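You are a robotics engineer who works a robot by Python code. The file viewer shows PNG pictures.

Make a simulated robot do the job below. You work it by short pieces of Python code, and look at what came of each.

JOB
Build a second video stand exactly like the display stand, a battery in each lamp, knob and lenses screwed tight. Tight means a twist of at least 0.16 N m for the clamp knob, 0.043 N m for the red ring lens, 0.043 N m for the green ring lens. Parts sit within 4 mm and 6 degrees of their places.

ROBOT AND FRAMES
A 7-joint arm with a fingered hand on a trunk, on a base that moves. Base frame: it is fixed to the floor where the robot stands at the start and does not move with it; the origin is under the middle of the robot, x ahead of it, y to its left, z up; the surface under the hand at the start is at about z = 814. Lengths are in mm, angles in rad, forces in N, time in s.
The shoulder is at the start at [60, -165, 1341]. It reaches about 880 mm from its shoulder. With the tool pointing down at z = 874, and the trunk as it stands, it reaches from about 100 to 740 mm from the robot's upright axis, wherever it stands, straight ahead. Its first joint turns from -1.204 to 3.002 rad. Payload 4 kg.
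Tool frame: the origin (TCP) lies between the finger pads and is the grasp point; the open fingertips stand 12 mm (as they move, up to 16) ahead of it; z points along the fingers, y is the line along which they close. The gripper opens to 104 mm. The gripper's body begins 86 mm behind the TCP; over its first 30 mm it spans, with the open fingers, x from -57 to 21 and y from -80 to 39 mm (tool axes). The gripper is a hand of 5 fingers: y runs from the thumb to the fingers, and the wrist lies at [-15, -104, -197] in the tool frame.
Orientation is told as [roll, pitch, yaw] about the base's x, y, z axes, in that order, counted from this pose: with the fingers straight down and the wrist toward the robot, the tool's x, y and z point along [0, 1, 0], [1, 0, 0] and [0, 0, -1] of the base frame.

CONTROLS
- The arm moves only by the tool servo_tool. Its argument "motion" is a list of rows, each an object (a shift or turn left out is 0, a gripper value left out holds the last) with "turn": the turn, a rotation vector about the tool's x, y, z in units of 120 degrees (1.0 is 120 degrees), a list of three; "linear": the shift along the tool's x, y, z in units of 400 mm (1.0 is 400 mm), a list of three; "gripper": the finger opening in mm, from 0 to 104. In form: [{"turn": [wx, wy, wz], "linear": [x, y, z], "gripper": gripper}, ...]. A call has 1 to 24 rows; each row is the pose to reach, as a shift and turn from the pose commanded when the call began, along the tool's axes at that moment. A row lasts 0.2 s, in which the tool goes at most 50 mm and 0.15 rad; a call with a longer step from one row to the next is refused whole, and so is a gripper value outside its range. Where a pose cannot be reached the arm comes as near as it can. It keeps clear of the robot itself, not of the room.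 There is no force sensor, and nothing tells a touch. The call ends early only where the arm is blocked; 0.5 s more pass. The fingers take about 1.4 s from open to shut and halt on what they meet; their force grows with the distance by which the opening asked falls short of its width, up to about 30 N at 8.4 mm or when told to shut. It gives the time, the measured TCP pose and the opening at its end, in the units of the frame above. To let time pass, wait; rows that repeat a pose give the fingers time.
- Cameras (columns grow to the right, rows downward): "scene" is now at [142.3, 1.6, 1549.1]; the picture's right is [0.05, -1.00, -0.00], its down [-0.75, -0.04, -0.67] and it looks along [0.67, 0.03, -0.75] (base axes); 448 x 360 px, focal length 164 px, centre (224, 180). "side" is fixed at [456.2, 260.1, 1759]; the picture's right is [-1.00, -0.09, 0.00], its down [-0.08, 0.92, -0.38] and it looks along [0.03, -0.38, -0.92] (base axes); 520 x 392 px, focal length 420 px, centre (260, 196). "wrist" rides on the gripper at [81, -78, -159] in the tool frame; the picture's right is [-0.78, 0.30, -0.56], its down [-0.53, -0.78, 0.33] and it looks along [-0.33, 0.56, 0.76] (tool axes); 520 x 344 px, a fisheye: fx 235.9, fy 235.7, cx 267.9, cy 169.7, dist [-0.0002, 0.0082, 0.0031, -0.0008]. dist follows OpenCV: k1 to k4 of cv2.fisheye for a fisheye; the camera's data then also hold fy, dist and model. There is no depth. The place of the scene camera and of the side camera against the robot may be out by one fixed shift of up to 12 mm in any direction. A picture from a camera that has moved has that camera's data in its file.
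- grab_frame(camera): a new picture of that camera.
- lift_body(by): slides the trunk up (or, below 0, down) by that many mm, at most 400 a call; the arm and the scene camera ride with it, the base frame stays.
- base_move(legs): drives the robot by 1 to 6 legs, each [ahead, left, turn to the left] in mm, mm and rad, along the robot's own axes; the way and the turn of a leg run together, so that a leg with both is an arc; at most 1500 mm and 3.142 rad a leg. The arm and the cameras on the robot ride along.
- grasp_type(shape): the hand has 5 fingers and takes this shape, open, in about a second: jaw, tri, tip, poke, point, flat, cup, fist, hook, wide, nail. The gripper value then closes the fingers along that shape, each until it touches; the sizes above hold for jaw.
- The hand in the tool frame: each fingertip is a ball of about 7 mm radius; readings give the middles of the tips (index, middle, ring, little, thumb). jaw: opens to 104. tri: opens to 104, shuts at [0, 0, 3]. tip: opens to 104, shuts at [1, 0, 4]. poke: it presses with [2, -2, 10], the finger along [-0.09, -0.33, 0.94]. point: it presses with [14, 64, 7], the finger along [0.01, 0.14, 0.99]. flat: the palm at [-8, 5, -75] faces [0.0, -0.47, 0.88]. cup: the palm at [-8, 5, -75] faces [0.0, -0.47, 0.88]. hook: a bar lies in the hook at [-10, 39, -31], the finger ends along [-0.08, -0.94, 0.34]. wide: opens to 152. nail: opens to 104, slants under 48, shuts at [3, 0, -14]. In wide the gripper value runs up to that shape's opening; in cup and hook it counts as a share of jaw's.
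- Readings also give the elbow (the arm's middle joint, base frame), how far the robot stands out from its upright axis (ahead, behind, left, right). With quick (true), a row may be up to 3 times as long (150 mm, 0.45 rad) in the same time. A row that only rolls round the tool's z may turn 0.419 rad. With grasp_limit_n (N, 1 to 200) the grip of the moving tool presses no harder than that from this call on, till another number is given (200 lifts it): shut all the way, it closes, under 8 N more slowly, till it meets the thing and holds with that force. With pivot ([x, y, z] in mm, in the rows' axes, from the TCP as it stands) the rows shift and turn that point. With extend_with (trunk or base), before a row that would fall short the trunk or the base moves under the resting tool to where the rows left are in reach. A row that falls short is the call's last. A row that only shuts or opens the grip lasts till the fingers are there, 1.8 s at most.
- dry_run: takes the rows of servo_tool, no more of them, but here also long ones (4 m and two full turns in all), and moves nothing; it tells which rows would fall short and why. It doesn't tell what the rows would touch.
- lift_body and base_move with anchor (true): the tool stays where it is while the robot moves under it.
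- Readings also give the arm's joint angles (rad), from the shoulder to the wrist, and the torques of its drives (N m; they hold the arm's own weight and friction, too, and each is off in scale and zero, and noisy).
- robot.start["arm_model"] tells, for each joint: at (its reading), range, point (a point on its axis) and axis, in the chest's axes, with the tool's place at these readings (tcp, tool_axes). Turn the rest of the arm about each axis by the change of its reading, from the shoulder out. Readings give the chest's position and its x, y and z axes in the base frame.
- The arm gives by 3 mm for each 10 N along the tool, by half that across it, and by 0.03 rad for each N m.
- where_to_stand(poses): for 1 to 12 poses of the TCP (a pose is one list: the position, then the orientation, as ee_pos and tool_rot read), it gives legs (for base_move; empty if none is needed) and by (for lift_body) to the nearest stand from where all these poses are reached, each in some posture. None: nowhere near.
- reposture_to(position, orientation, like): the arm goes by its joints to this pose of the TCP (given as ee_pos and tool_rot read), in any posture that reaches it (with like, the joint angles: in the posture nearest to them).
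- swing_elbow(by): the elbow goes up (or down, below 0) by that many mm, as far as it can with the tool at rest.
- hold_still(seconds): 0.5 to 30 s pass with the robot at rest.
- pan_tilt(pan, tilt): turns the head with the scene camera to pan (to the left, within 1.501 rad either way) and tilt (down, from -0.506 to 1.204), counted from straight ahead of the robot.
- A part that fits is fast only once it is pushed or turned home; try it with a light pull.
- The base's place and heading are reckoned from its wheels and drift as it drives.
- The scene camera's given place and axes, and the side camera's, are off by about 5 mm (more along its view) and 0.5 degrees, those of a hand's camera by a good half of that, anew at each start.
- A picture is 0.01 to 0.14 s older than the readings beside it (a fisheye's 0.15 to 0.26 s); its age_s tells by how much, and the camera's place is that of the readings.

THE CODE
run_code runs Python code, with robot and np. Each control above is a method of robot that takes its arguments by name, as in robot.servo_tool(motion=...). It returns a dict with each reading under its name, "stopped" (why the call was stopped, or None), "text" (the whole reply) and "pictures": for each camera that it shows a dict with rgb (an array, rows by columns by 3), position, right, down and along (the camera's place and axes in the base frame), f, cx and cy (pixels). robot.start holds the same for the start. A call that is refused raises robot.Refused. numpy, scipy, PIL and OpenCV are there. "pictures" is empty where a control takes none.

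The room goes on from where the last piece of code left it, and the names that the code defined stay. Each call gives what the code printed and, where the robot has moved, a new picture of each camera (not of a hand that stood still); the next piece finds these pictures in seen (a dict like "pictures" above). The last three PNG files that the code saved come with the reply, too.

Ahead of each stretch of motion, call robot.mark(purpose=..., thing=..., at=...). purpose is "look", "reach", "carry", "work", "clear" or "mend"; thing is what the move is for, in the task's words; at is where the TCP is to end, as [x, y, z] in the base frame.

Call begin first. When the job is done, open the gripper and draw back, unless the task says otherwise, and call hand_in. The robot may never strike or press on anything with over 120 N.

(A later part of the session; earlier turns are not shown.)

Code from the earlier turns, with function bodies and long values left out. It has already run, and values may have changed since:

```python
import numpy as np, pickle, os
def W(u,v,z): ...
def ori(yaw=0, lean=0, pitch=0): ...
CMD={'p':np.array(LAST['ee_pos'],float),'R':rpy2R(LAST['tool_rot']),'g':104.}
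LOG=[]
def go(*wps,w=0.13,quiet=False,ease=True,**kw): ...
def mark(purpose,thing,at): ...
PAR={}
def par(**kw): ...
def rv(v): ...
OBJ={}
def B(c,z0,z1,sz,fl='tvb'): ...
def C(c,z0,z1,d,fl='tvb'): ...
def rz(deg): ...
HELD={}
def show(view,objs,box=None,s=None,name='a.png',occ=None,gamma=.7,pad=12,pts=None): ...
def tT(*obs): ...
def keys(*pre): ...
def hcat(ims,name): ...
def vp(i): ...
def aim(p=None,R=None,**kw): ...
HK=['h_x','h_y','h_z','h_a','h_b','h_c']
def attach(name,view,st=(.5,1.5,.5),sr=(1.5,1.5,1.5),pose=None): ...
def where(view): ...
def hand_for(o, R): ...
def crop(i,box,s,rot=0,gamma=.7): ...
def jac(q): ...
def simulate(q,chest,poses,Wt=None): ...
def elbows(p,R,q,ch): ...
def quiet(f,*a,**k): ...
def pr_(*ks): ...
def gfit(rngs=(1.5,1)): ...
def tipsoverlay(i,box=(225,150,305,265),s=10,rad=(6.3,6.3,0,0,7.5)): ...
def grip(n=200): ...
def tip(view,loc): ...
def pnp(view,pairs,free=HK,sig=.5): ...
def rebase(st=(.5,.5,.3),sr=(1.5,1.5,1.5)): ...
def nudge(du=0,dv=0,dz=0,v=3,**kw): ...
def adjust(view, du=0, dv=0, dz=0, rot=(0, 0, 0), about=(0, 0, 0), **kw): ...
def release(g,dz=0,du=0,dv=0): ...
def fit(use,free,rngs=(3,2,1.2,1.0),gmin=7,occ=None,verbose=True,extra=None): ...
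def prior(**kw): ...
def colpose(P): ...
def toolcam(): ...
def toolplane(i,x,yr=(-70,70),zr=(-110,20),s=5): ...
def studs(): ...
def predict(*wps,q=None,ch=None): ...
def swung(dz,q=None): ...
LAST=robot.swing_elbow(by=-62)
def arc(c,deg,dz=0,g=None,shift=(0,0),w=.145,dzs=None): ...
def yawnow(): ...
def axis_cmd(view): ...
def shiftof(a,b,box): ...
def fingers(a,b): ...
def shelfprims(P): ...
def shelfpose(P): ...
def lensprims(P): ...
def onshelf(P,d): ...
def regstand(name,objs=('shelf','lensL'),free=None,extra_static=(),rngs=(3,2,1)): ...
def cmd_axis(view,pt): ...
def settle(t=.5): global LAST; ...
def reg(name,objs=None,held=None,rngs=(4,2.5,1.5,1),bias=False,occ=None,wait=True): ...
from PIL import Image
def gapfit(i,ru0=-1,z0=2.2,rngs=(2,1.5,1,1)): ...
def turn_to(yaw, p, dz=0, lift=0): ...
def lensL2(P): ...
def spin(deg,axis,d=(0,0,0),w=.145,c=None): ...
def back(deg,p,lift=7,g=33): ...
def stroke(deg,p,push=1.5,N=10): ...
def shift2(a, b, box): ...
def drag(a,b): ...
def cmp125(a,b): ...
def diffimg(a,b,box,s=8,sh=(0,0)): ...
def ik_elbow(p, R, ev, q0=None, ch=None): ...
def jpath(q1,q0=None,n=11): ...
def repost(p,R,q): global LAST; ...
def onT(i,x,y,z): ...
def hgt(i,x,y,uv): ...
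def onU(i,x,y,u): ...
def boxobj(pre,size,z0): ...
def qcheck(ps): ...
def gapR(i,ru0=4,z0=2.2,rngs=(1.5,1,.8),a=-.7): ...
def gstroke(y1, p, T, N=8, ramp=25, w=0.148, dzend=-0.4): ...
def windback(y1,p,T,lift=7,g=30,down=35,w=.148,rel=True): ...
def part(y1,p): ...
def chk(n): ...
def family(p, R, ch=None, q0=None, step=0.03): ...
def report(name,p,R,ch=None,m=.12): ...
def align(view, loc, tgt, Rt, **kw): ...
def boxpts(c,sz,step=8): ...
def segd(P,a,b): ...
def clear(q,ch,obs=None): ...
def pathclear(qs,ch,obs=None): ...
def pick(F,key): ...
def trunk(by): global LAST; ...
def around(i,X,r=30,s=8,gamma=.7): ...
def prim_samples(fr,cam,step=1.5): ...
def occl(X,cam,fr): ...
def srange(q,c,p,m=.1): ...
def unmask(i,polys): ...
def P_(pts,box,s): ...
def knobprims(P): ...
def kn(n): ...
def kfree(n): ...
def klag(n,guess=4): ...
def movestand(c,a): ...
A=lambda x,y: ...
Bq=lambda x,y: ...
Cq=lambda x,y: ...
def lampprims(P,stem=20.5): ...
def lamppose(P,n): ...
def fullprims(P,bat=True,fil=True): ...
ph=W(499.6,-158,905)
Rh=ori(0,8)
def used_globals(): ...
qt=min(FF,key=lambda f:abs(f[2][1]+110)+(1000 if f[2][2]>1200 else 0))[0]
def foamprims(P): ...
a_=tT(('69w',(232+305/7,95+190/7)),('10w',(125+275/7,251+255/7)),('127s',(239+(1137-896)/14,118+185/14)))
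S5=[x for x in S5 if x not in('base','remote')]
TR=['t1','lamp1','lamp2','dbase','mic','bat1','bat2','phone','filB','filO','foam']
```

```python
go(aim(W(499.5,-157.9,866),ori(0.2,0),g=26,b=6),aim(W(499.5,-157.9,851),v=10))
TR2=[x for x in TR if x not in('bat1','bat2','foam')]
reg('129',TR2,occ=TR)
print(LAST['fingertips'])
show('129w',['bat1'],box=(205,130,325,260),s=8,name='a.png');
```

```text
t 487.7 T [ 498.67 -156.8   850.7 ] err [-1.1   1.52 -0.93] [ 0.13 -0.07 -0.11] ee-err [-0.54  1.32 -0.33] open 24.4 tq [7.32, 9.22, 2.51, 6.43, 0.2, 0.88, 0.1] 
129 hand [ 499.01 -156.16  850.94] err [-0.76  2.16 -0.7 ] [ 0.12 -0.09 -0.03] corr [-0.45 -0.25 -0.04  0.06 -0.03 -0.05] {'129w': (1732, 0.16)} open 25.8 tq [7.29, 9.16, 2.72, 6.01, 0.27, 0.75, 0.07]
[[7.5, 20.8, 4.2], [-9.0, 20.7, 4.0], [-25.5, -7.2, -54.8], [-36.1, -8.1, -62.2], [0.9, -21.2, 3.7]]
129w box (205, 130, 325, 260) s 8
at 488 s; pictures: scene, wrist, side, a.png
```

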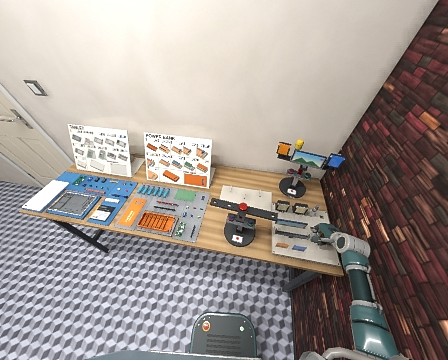

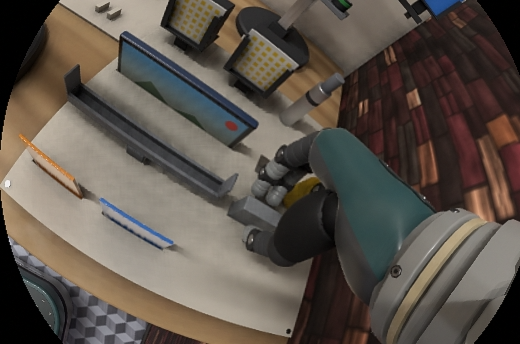

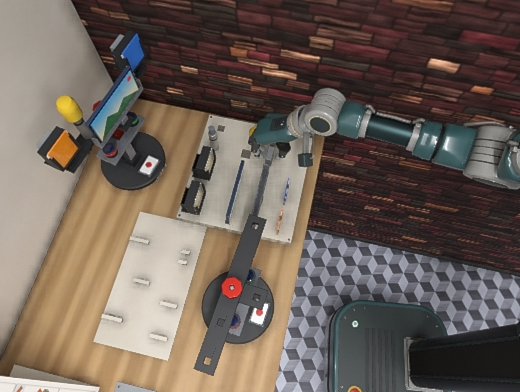

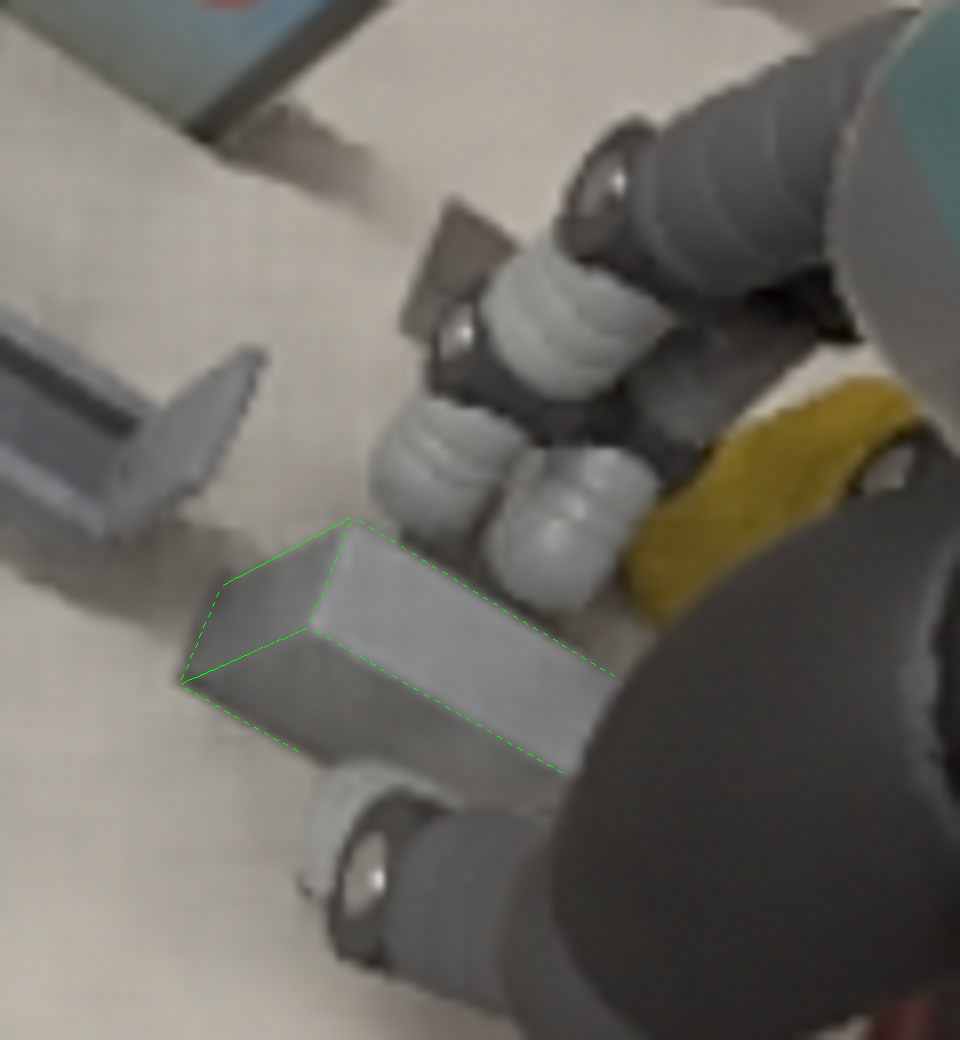

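```python
grip(12)
par(bt_H=(50.3,2))
def batobj(pre): return lambda P:((getattr(P,pre+'_u'),getattr(P,pre+'_v'),getattr(P,pre+'_z')),rz(getattr(P,pre+'_a'))@rv(np.radians([getattr(P,pre+'_ru'),getattr(P,pre+'_rv'),0])),[B((0,0),-P.bt_H,0,(P.bt_T,P.bt_W),'tvb')])
reg('130',TR2,occ=TR)
attach('bat1','130w',st=(.7,1.5,.7),sr=(2,1.5,1.5)); OBJ['bat1']=batobj('bt1')
mark('carry','battery',W(658,2,915))
go(dict(p=CMD['p']+W(0,0,24),v=10),dict(p=CMD['p']+W(0,0,55),v=25))
reg('131',TR2,held='bat1',occ=TR)
fit({'131w':['bat1']},HK+['bt_H'],rngs=(3,2,1.2,1)); where('131w')
show('131w',['bat1'],box=(190,170,300,270),s=10,name='a.png');
```

```text
t 489.7 T [ 498.61 -156.7   850.68] err [-1.16  1.62 -0.95] [ 0.1  -0.1  -0.11] ee-err [-0.56  1.42 -0.33] open 10.3 tq [7.03, 9.03, 2.7, 5.9, 0.25, 0.78, 0.05] 
[[9.6, 11.0, 4.5], [-8.7, 11.8, 2.3], [-25.3, -6.6, -59.1], [-35.1, -6.7, -66.5], [-0.1, -11.9, 3.3]]
130 hand [ 499.12 -156.22  850.72] err [-0.65  2.1  -0.92] [ 0.11 -0.09 -0.05] corr [-0.5  -0.24 -0.05  0.05 -0.03 -0.05] {'130w': (1740, 0.17)} open 10.6 tq [7.24, 9.09, 2.74, 6.13, 0.25, 0.66, 0.05]
in hand [-1.57  0.46 -2.66]
t 491.5 T [ 498.77 -158.76  906.36] err [-1.   -0.44 -0.27] [-0.08 -0.19 -0.05] ee-err [-1.3   0.91 -0.43] open 10.6 tq [7.52, 10.26, 3.36, 5.95, 0.38, 0.75, 0.07] 
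131 hand [ 498.69 -158.16  906.26] err [-1.08  0.16 -0.37] [ 0.02 -0.11 -0.05] corr [ 0.24  0.18 -0.1   0.06  0.03 -0.01] {'131w': (1682, 0.17)} open 10.6 tq [7.9, 9.69, 3.16, 6.16, 0.29, 0.84, 0.08]
h_x=-0.22(0.34) h_y=-0.61(0.39) h_z=-0.09(0.65) h_a=-0.17(0.68) h_b=-0.65(0.76) h_c=1.86(0.68) bt_H=49.55(1.61)
{'131w': (99, 0.14)}
held at [ 498.54 -159.95  909.01] rot [-0.3   0.19  2.01]
131w box (190, 170, 300, 270) s 10
at 492 s; pictures: scene, wrist, side, a.png
```

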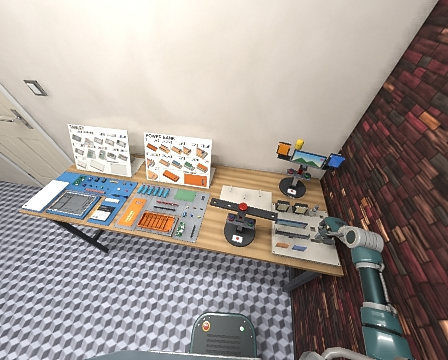

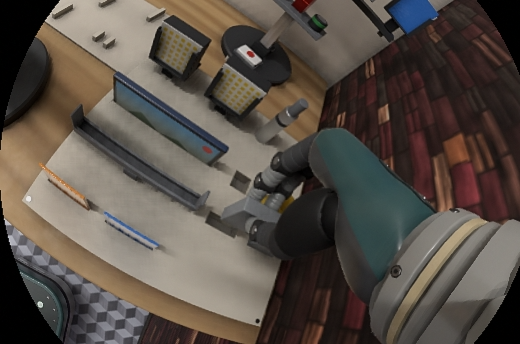

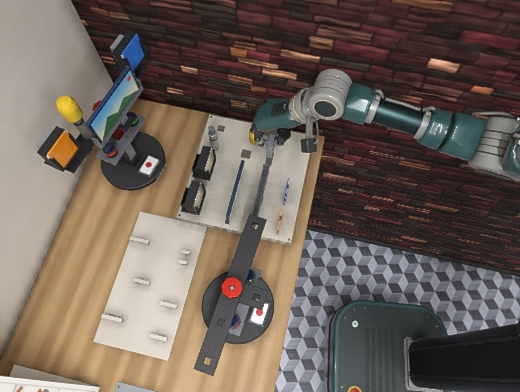

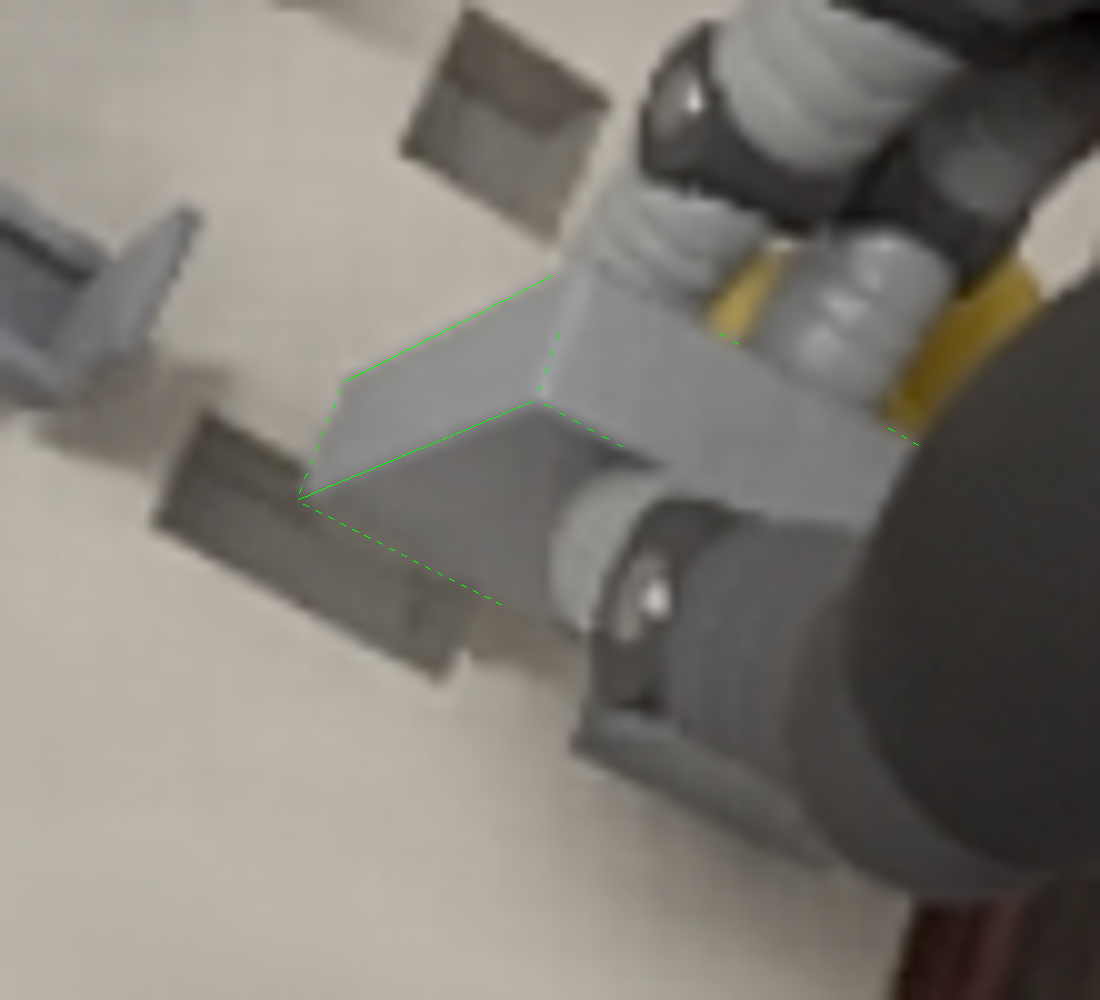

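```python
TR=[x for x in TR if x!='bat1']
pb,Rb=hand_for((659.5,2.05,957.5),rz(.15))
wps=[dict(p=CMD['p']+W(25,25,42),b=25),dict(p=pb+W(-22,-22,8),R=Rb,b=20),dict(p=pb)]
predict(*wps)
go(*wps)
reg('132',TR+['t2'],held='bat1',occ=TR+['bat1'],bias=True)
fit({'131w':['bat1'],'132w':['bat1'],'132s':['bat1']},HK+['bt_H'],rngs=(2,1.2,1)); where('132w')
hcat([show('132w',['bat1','lamp1'],box=(150,150,290,290),s=6,name=None),show('132s',['bat1','lamp1'],s=9,name=None)],'a.png')
```

```text
end q [ 0.45  0.27 -0.02  1.26  0.18 -1.07  0.12] elbow [ 234.41  -27.93 1121.73] min elbow v -125.0 min wrist v -164.0 limit margins [1.09 0.67 2.3  0.89 2.3  0.88 2.88]
t 494.1 T [657.67   5.28 955.46] err [-2.06  1.43  0.7 ] [ 0.02 -0.13  0.17] ee-err [-2.18  0.84  2.24] open 10.6 tq [15.66, 4.49, 1.48, 7.05, 0.11, 0.9, 0.09] 
132 hand [658.18   4.48 955.71] err [-1.55  0.63  0.95] [ 0.03 -0.21  0.25] corr [ 0.19  0.    0.77  0.09  0.01 -0.1 ] {'132w': (1472, 0.21)} open 10.6 tq [15.54, 4.42, 1.22, 6.89, 0.11, 0.79, 0.07]
h_x=-0.13(0.28) h_y=-0.66(0.33) h_z=-0.10(0.62) h_a=-0.08(0.58) h_b=-0.95(0.61) h_c=2.64(0.51) bt_H=48.85(1.43)
{'131w': (94, 0.11), '132w': (104, 0.17), '132s': (67, 0.2)}
held at [657.9    2.77 958.45] rot [ 0.12 -0.51  1.18]
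132w box (150, 150, 290, 290) s 6
132s box (162, 160, 218, 227) s 9
at 495 s; pictures: scene, wrist, side, a.png
```

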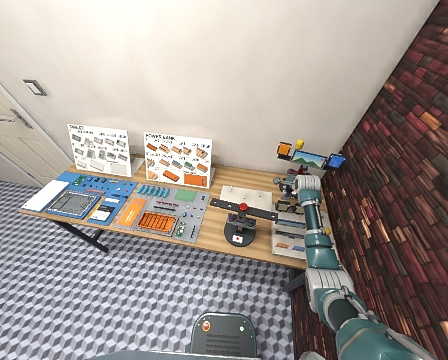

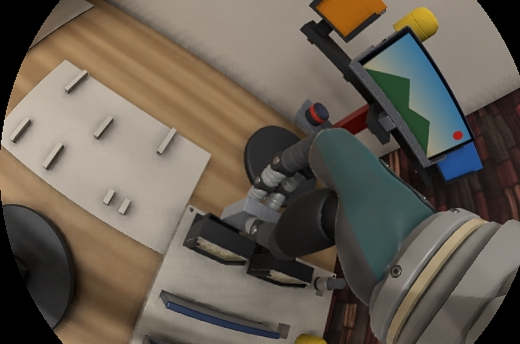

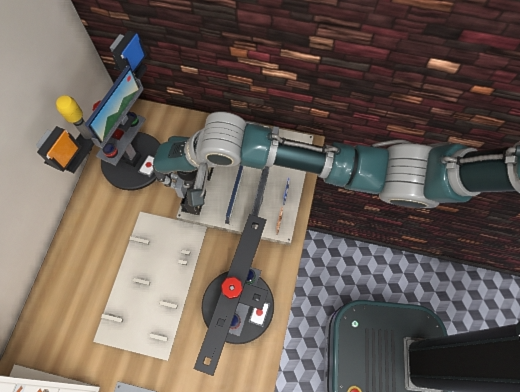

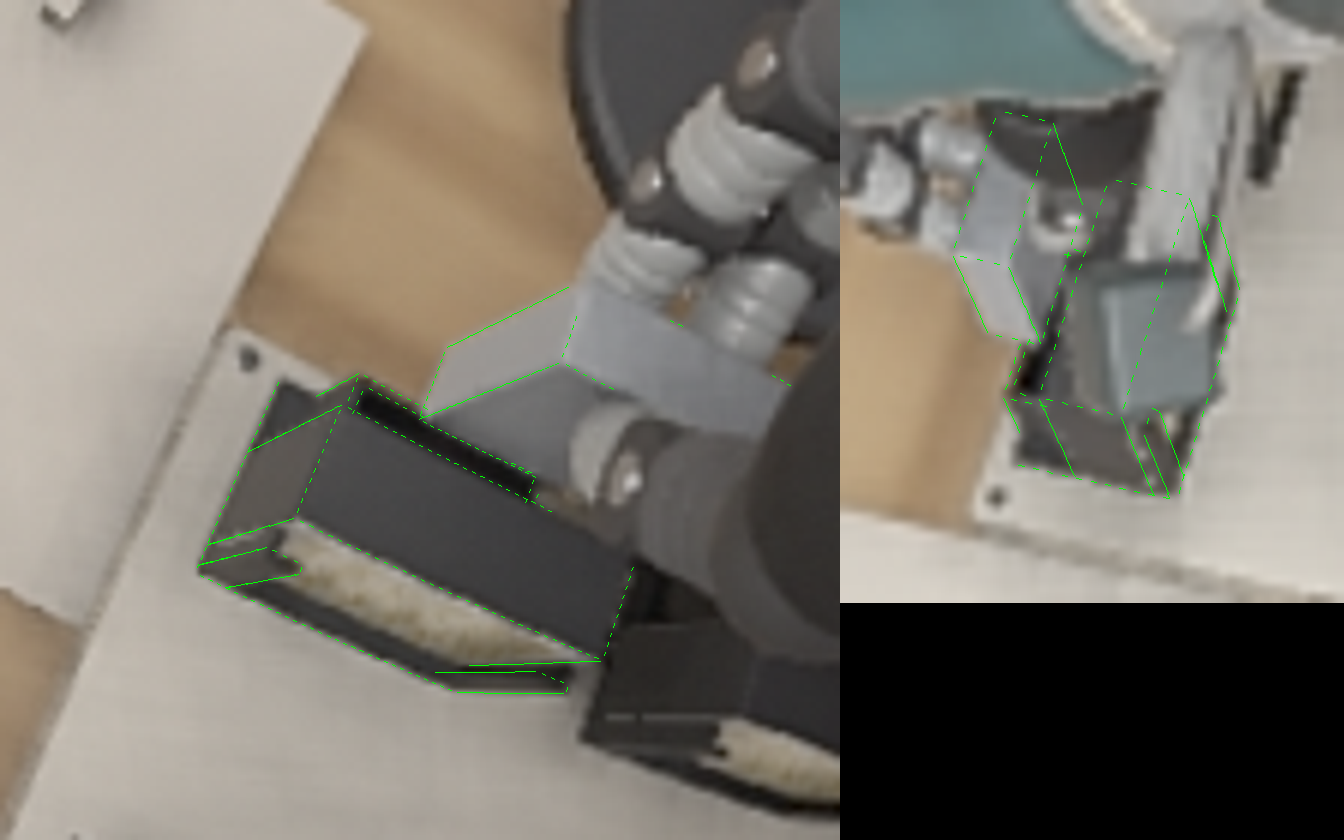

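```python
bot=lambda:(0,0,-PAR['bt_H'])
w1=align('132w',bot(),(658.9,2.05,904),rz(.15),v=8)
w2=dict(p=w1['p']+W(-.3,0,-31),v=12)
go(w1,w2)
reg('133',TR+['t2'],held='bat1',occ=TR+['bat1'])
fit({'131w':['bat1'],'132w':['bat1'],'132s':['bat1'],'133w':['bat1'],'133s':['bat1']},HK+['bt_H'],rngs=(1.5,1),occ=['lamp1']); where('133w'); print(tip('133w',bot()))
hcat([show('133w',['bat1','lamp1'],box=(175,170,295,290),s=7,name=None),show('133s',['bat1','lamp1'],s=9,name=None)],'a.png')
```

```text
shift [ 0.57 -0.83 -5.6 ] rot [-0.12  0.51 -1.03]
t 495.7 T [659.05   3.82 917.47] err [-1.38  0.7  -0.69] [ 0.08 -0.11  0.24] ee-err [ 0.13  1.68 -1.26] open 10.3 tq [15.53, 4.1, 1.09, 7.2, 0.01, 0.83, 0.08] 
133 hand [660.15   3.87 917.26] err [-0.29  0.76 -0.9 ] [ 0.1  -0.14  0.31] corr [ 0.51  0.13  0.46  0.09  0.   -0.05] {'133w': (1361, 0.2)} open 10.3 tq [16.2, 4.29, 0.96, 6.85, 0.07, 0.8, 0.07]
h_x=0.01(0.24) h_y=-0.66(0.31) h_z=-0.04(0.61) h_a=-0.35(0.51) h_b=-1.01(0.58) h_c=2.42(0.45) bt_H=48.90(1.39)
{'131w': (93, 0.12), '132w': (103, 0.21), '132s': (67, 0.23), '133w': (71, 0.2), '133s': (50, 0.21)}
held at [659.87   2.31 919.95] rot [-0.21  0.01 -0.01]
[659.86   2.13 871.06]
133w box (175, 170, 295, 290) s 7
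133s box (165, 167, 218, 227) s 9
at 496 s; pictures: scene, wrist, side, a.png
```

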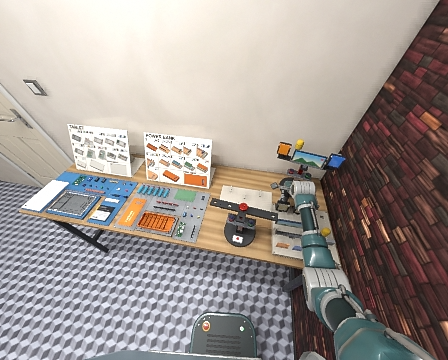

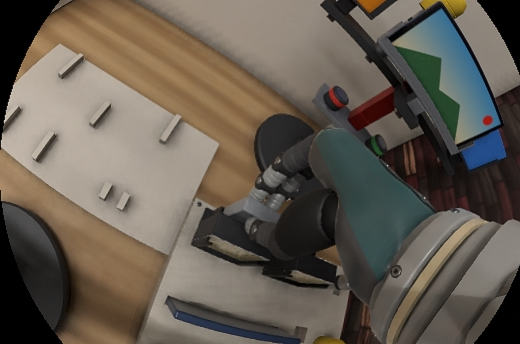

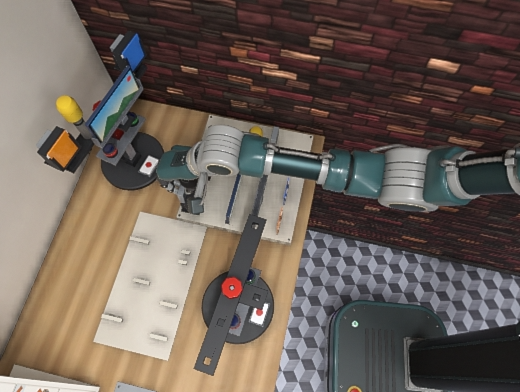

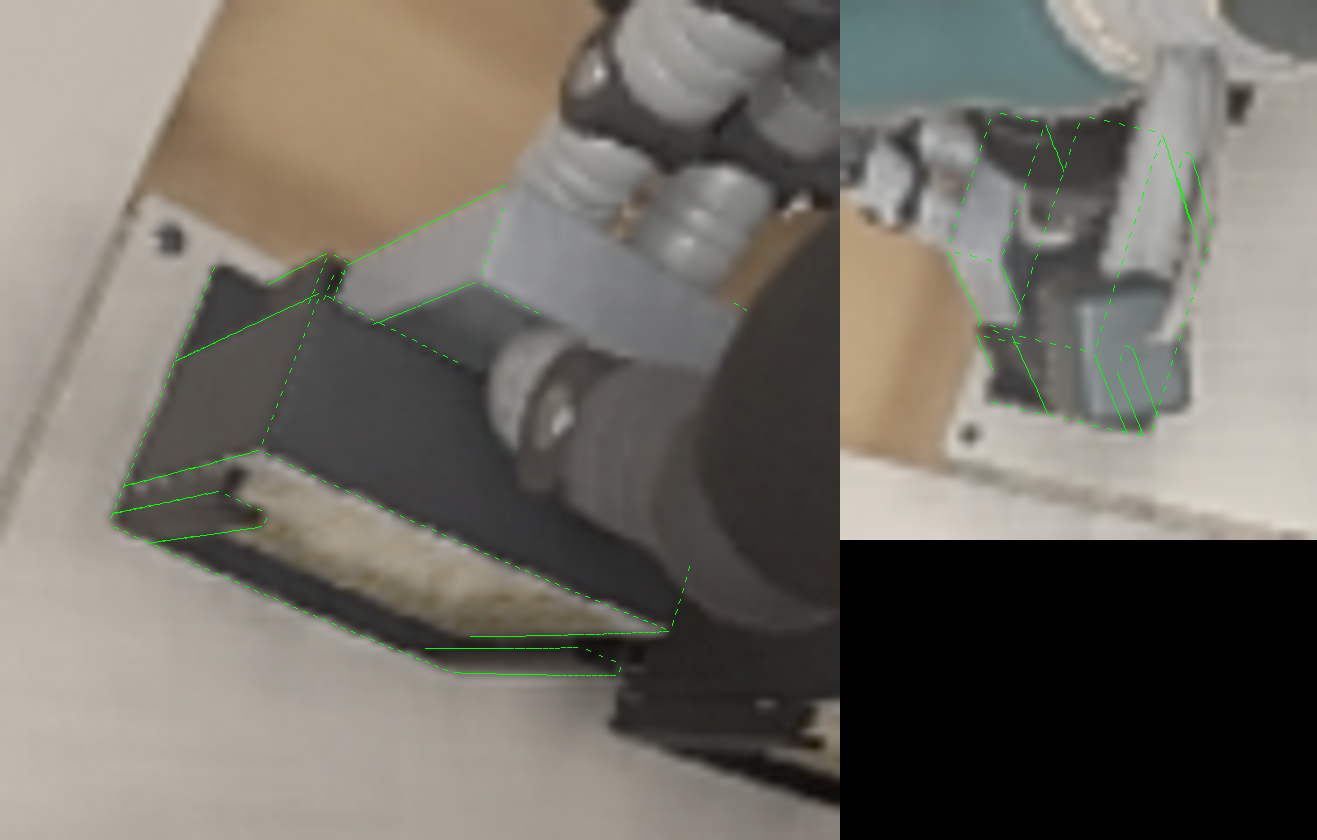

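```python
nudge(du=-1.8)
reg('134',TR+['t2'],held='bat1',occ=TR+['bat1'])
fit({'131w':['bat1'],'132w':['bat1'],'132s':['bat1'],'133w':['bat1'],'134w':['bat1'],'134s':['bat1']},HK+['bt_H'],rngs=(1.5,1),occ=['lamp1']); where('134w'); print(tip('134w',bot()))
hcat([show('134w',['bat1','lamp1'],box=(200,190,260,250),s=12,name=None),crop('134w',(200,190,260,250),12)],'a.png')
```

```text
t 496.7 T [657.84   3.44 917.47] err [-0.79  0.33 -0.69] [ 0.07 -0.17  0.29] ee-err [-1.13  1.16  1.14] open 10.3 tq [15.92, 4.79, 1.3, 7.07, 0.16, 0.8, 0.06] 
134 hand [658.26   3.63 917.52] err [-0.38  0.52 -0.64] [ 0.13 -0.07  0.29] corr [-0.09  0.05  0.99  0.01 -0.05 -0.04] {'134w': (1352, 0.22)} open 10.4 tq [16.21, 4.73, 1.1, 7.14, 0.09, 0.79, 0.07]
h_x=0.03(0.23) h_y=-0.67(0.30) h_z=-0.03(0.60) h_a=-0.34(0.48) h_b=-1.00(0.57) h_c=2.35(0.43) bt_H=48.82(1.36)
{'131w': (94, 0.15), '132w': (103, 0.21), '132s': (68, 0.24), '133w': (71, 0.18), '134w': (64, 0.12), '134s': (46, 0.27)}
held at [657.98   2.09 920.2 ] rot [-0.17  0.08 -0.1 ]
[657.91   1.94 871.38]
134w box (200, 190, 260, 250) s 12
at 497 s; pictures: scene, wrist, side, a.png
```

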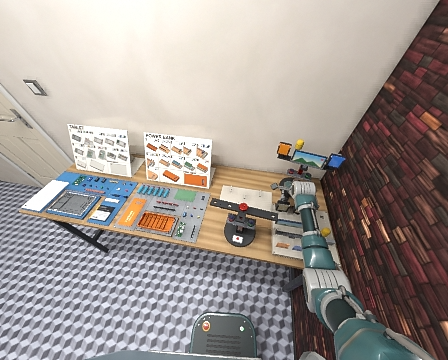

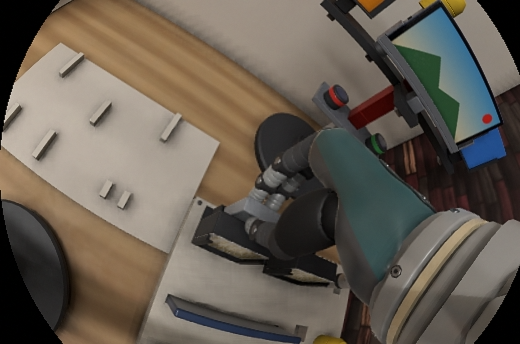

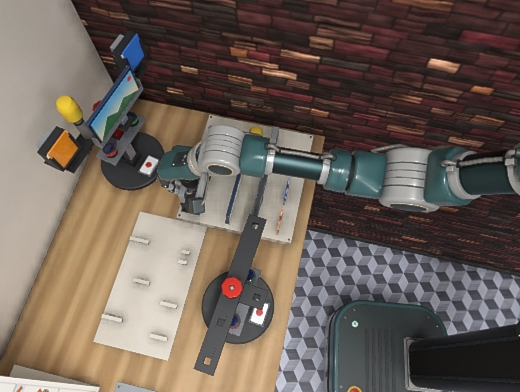

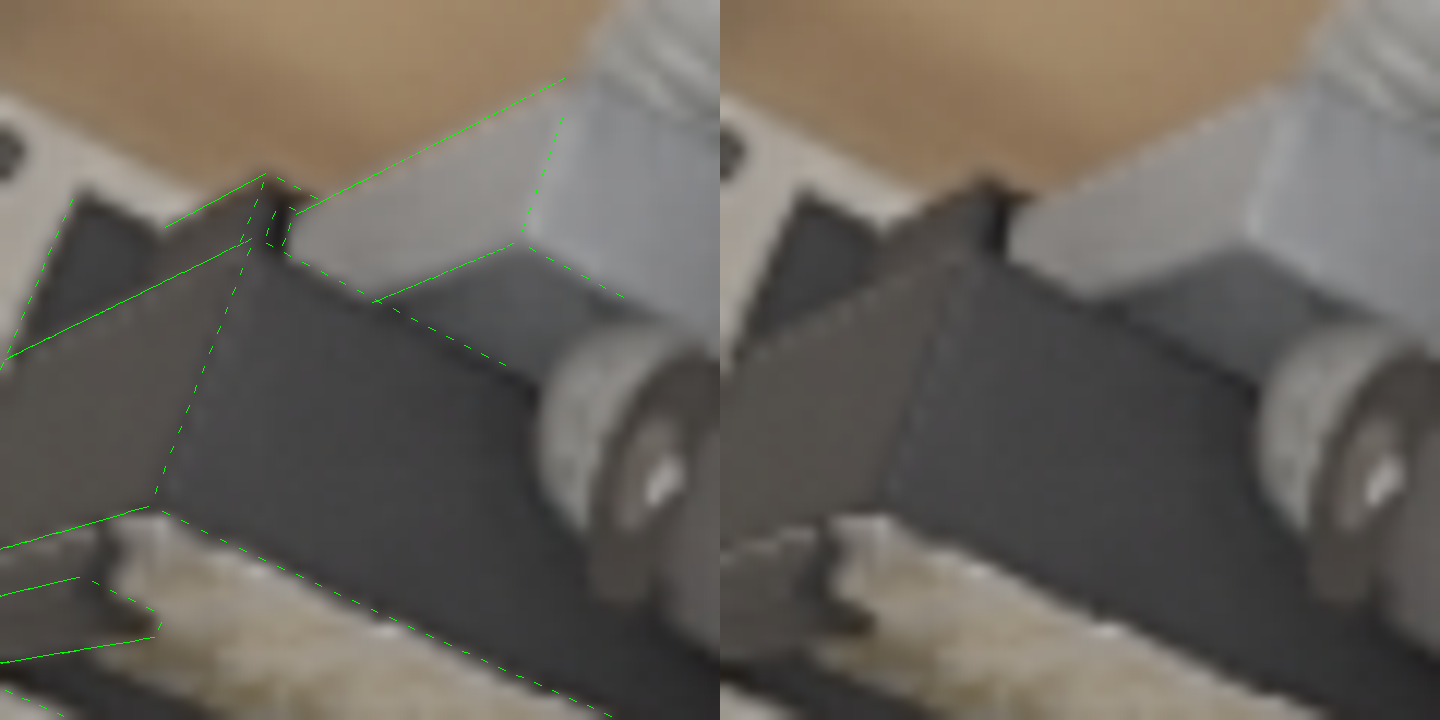

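```python
nudge(dz=-5,du=-.1,v=2.5)
reg('135',TR+['t2'],held='bat1',occ=TR+['bat1'])
print(tip('135w',bot()),shift2('134w','135w',(228,198,250,214)))
hcat([show('135w',['bat1','lamp1'],box=(200,190,260,250),s=12,name=None),crop('135w',(200,190,260,250),12)],'a.png')
```

```text
t 498.3 T [657.69   3.74 913.95] err [-0.84  0.62  0.79] [ 0.16 -0.19  0.24] ee-err [-0.25  1.37  1.44] open 11.2 tq [15.69, 4.9, 1.02, 6.25, 0.04, 0.67, 0.05] 
135 hand [658.28   4.36 913.32] err [-0.25  1.25  0.16] [ 0.17 -0.11  0.3 ] corr [-0.57  0.    0.77  0.06 -0.04 -0.06] {'135w': (1369, 0.21)} open 11.2 tq [15.29, 4.48, 1.14, 6.22, 0.02, 0.71, 0.04]
[657.97   2.7  867.18] (array([ 0.89, -0.19]), 0.92)
135w box (200, 190, 260, 250) s 12
at 499 s; pictures: scene, wrist, side, a.png
```

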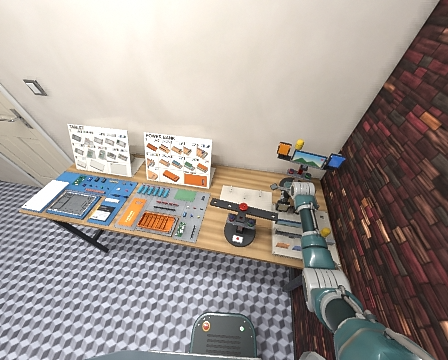

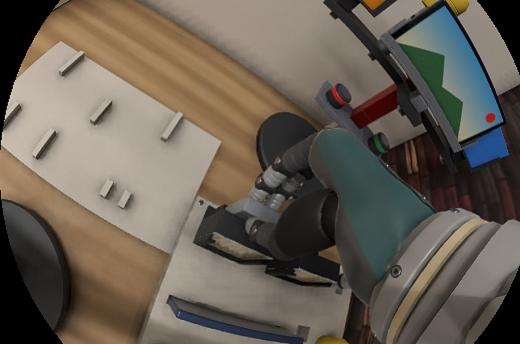

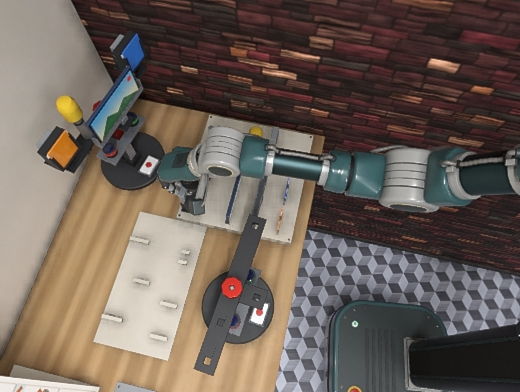

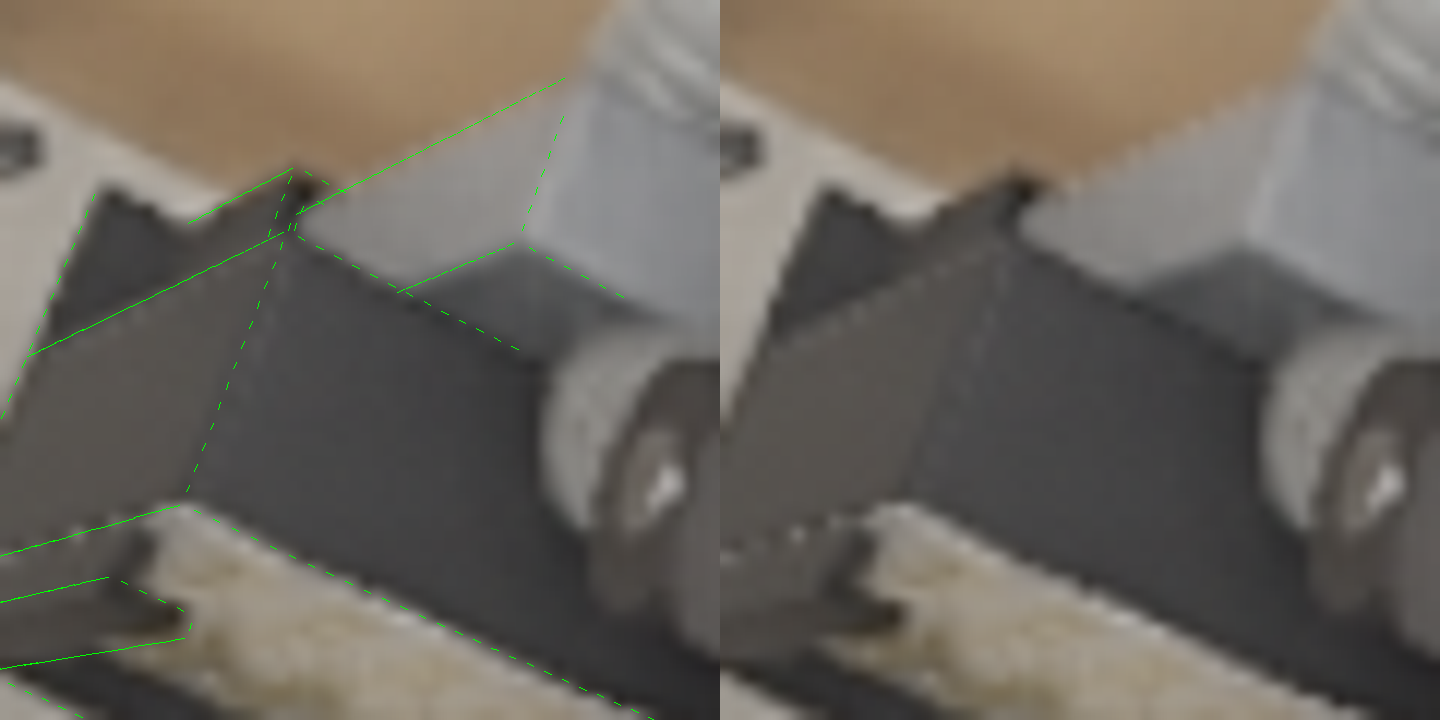

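```python
print(LAST['fingertips']); print([l[1]['fingertips'] for l in LOG[-4:]])
print('thumb',shift2('134w','135w',(246,220,262,238)),'index',shift2('134w','135w',(254,170,272,196)),'mid',shift2('134w','135w',(268,186,284,200)),'bat corner',shift2('134w','135w',(237,199,252,216)))
A_=crop('134w',(215,175,295,250),9);B_=crop('135w',(215,175,295,250),9)
hcat([A_,B_],'a.png')
d_=np.abs(np.asarray(A_,float)-np.asarray(B_,float))*6; Image.fromarray(d_.clip(0,255).astype(np.uint8)).save('b.png')
hcat([crop('134s',(160,165,215,215),12),crop('135s',(160,165,215,215),12)],'c.png')
```

```text
[[7.8, 10.9, 4.1], [-8.8, 10.8, 3.4], [-25.1, -3.5, -66.5], [-37.0, -6.0, -70.2], [0.0, -13.2, 1.3]]
[[[9.6, 11.0, 4.5], [-8.7, 11.8, 2.3], [-25.6, -4.8, -65.1], [-37.0, -6.0, -70.2], [0.2, -13.4, 3.3]], [[7.8, 10.9, 4.1], [-8.8, 10.8, 3.4], [-25.1, -3.5, -66.5], [-37.0, -6.0, -70.2], [0.2, -13.4, 3.3]], [[7.8, 10.9, 4.1], [-8.8, 10.8, 3.4], [-25.1, -3.5, -66.5], [-37.0, -6.0, -70.2], [0.2, -13.4, 3.3]], [[7.8, 10.9, 4.1], [-8.8, 10.8, 3.4], [-25.1, -3.5, -66.5], [-37.0, -6.0, -70.2], [0.0, -13.2, 1.3]]]
thumb (array([0.31, 0.43]), 0.98) index (array([0.07, 0.01]), 0.98) mid (array([ 0.05, -0.03]), 1.0) bat corner (array([0.2 , 0.14]), 0.99)
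at 499 s; pictures: a.png, b.png, c.png
```

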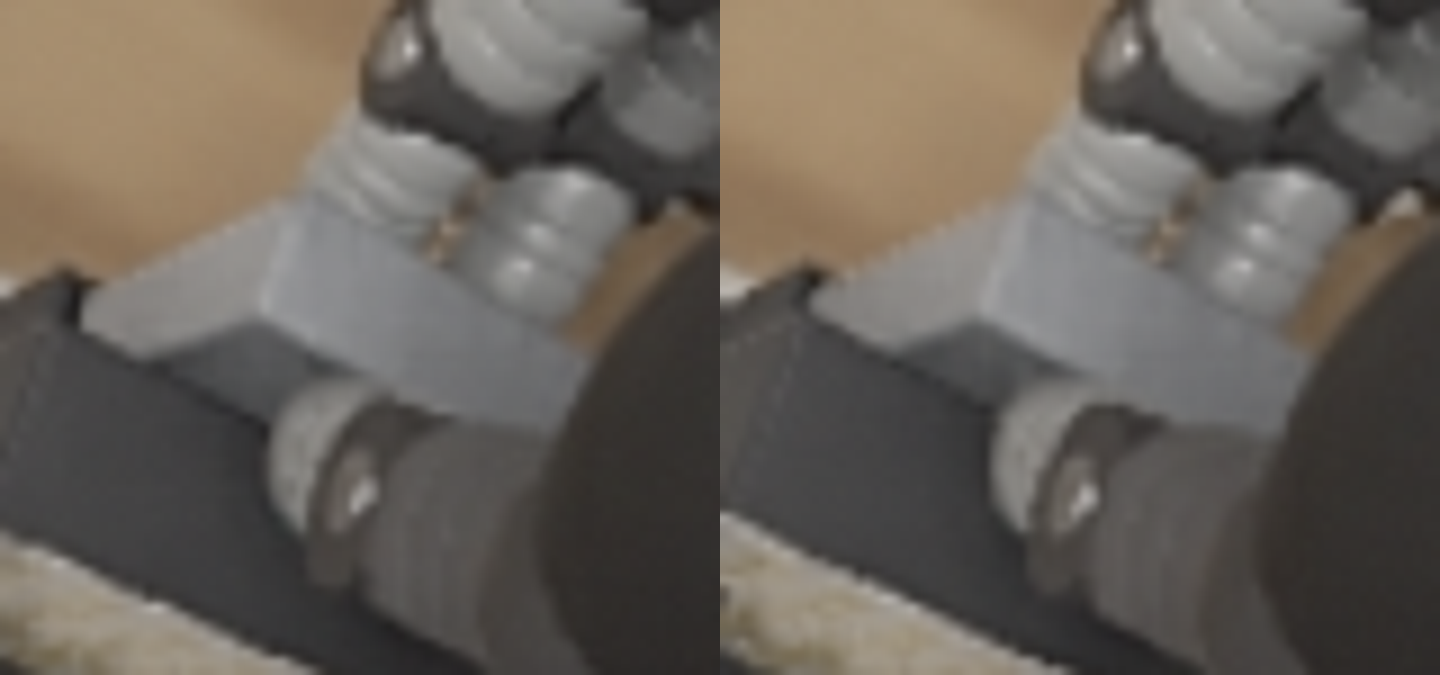

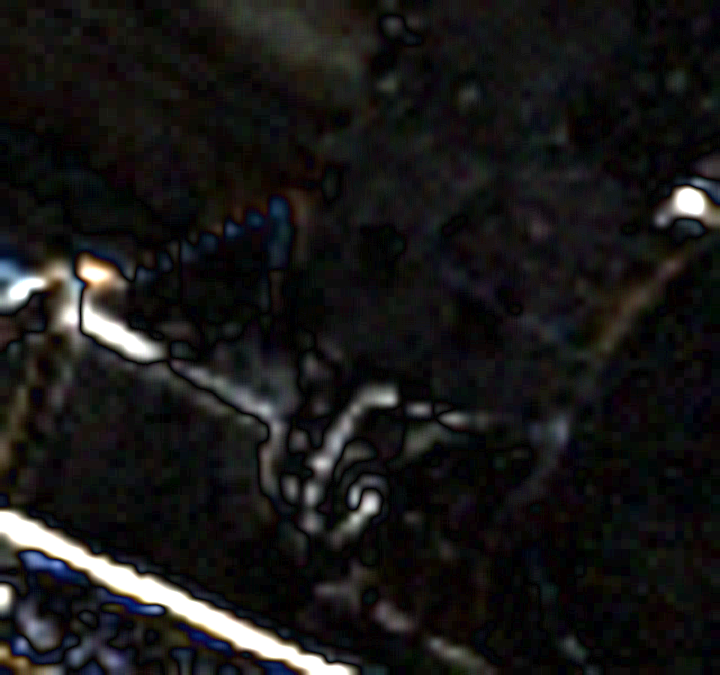

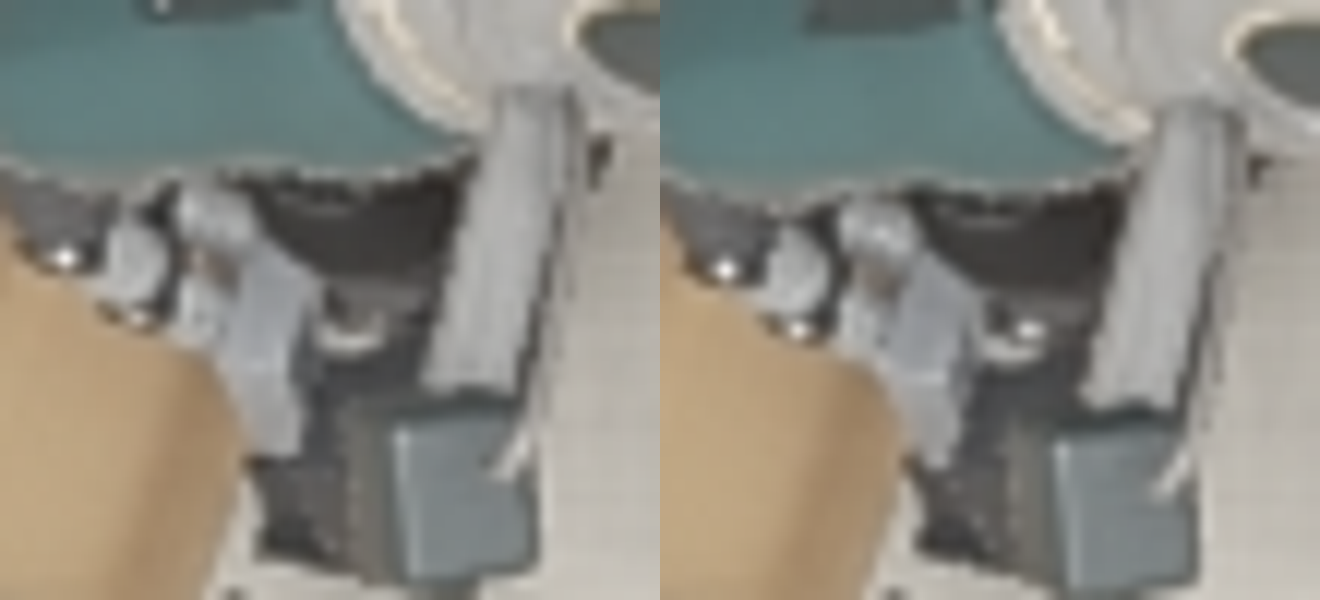

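```python
mark('work','battery',CMD['p'])
release(19,dz=.8,dv=-.4)
HELD.clear()
par(bt1_u=(658.1,1),bt1_v=(2.05,1),bt1_z=(895,8),bt1_a=(.15,1),bt1_ru=(0,1),bt1_rv=(0,1.5))
reg('136',TR+['t2'],occ=TR+['bat1'])
hcat([show('136w',['bat1','lamp1'],box=(190,175,290,275),s=7,name=None),crop('136w',(190,175,290,275),7)],'a.png')
hcat([show('136s',['bat1','lamp1'],box=(160,165,215,225),s=11,name=None),crop('136s',(160,165,215,225),11)],'b.png')
```

```text
136 hand [658.22   2.93 913.42] err [-0.32  0.22 -0.53] [ 0.12 -0.15  0.31] corr [ 0.43  1.14  0.08  0.12  0.01 -0.04] {'136w': (1369, 0.22)} open 18.0 tq [15.58, 3.95, 1.07, 6.58, 0.1, 0.74, 0.04]
136w box (190, 175, 290, 275) s 7
136s box (160, 165, 215, 225) s 11
at 500 s; pictures: scene, wrist, side, a.png, b.png
```

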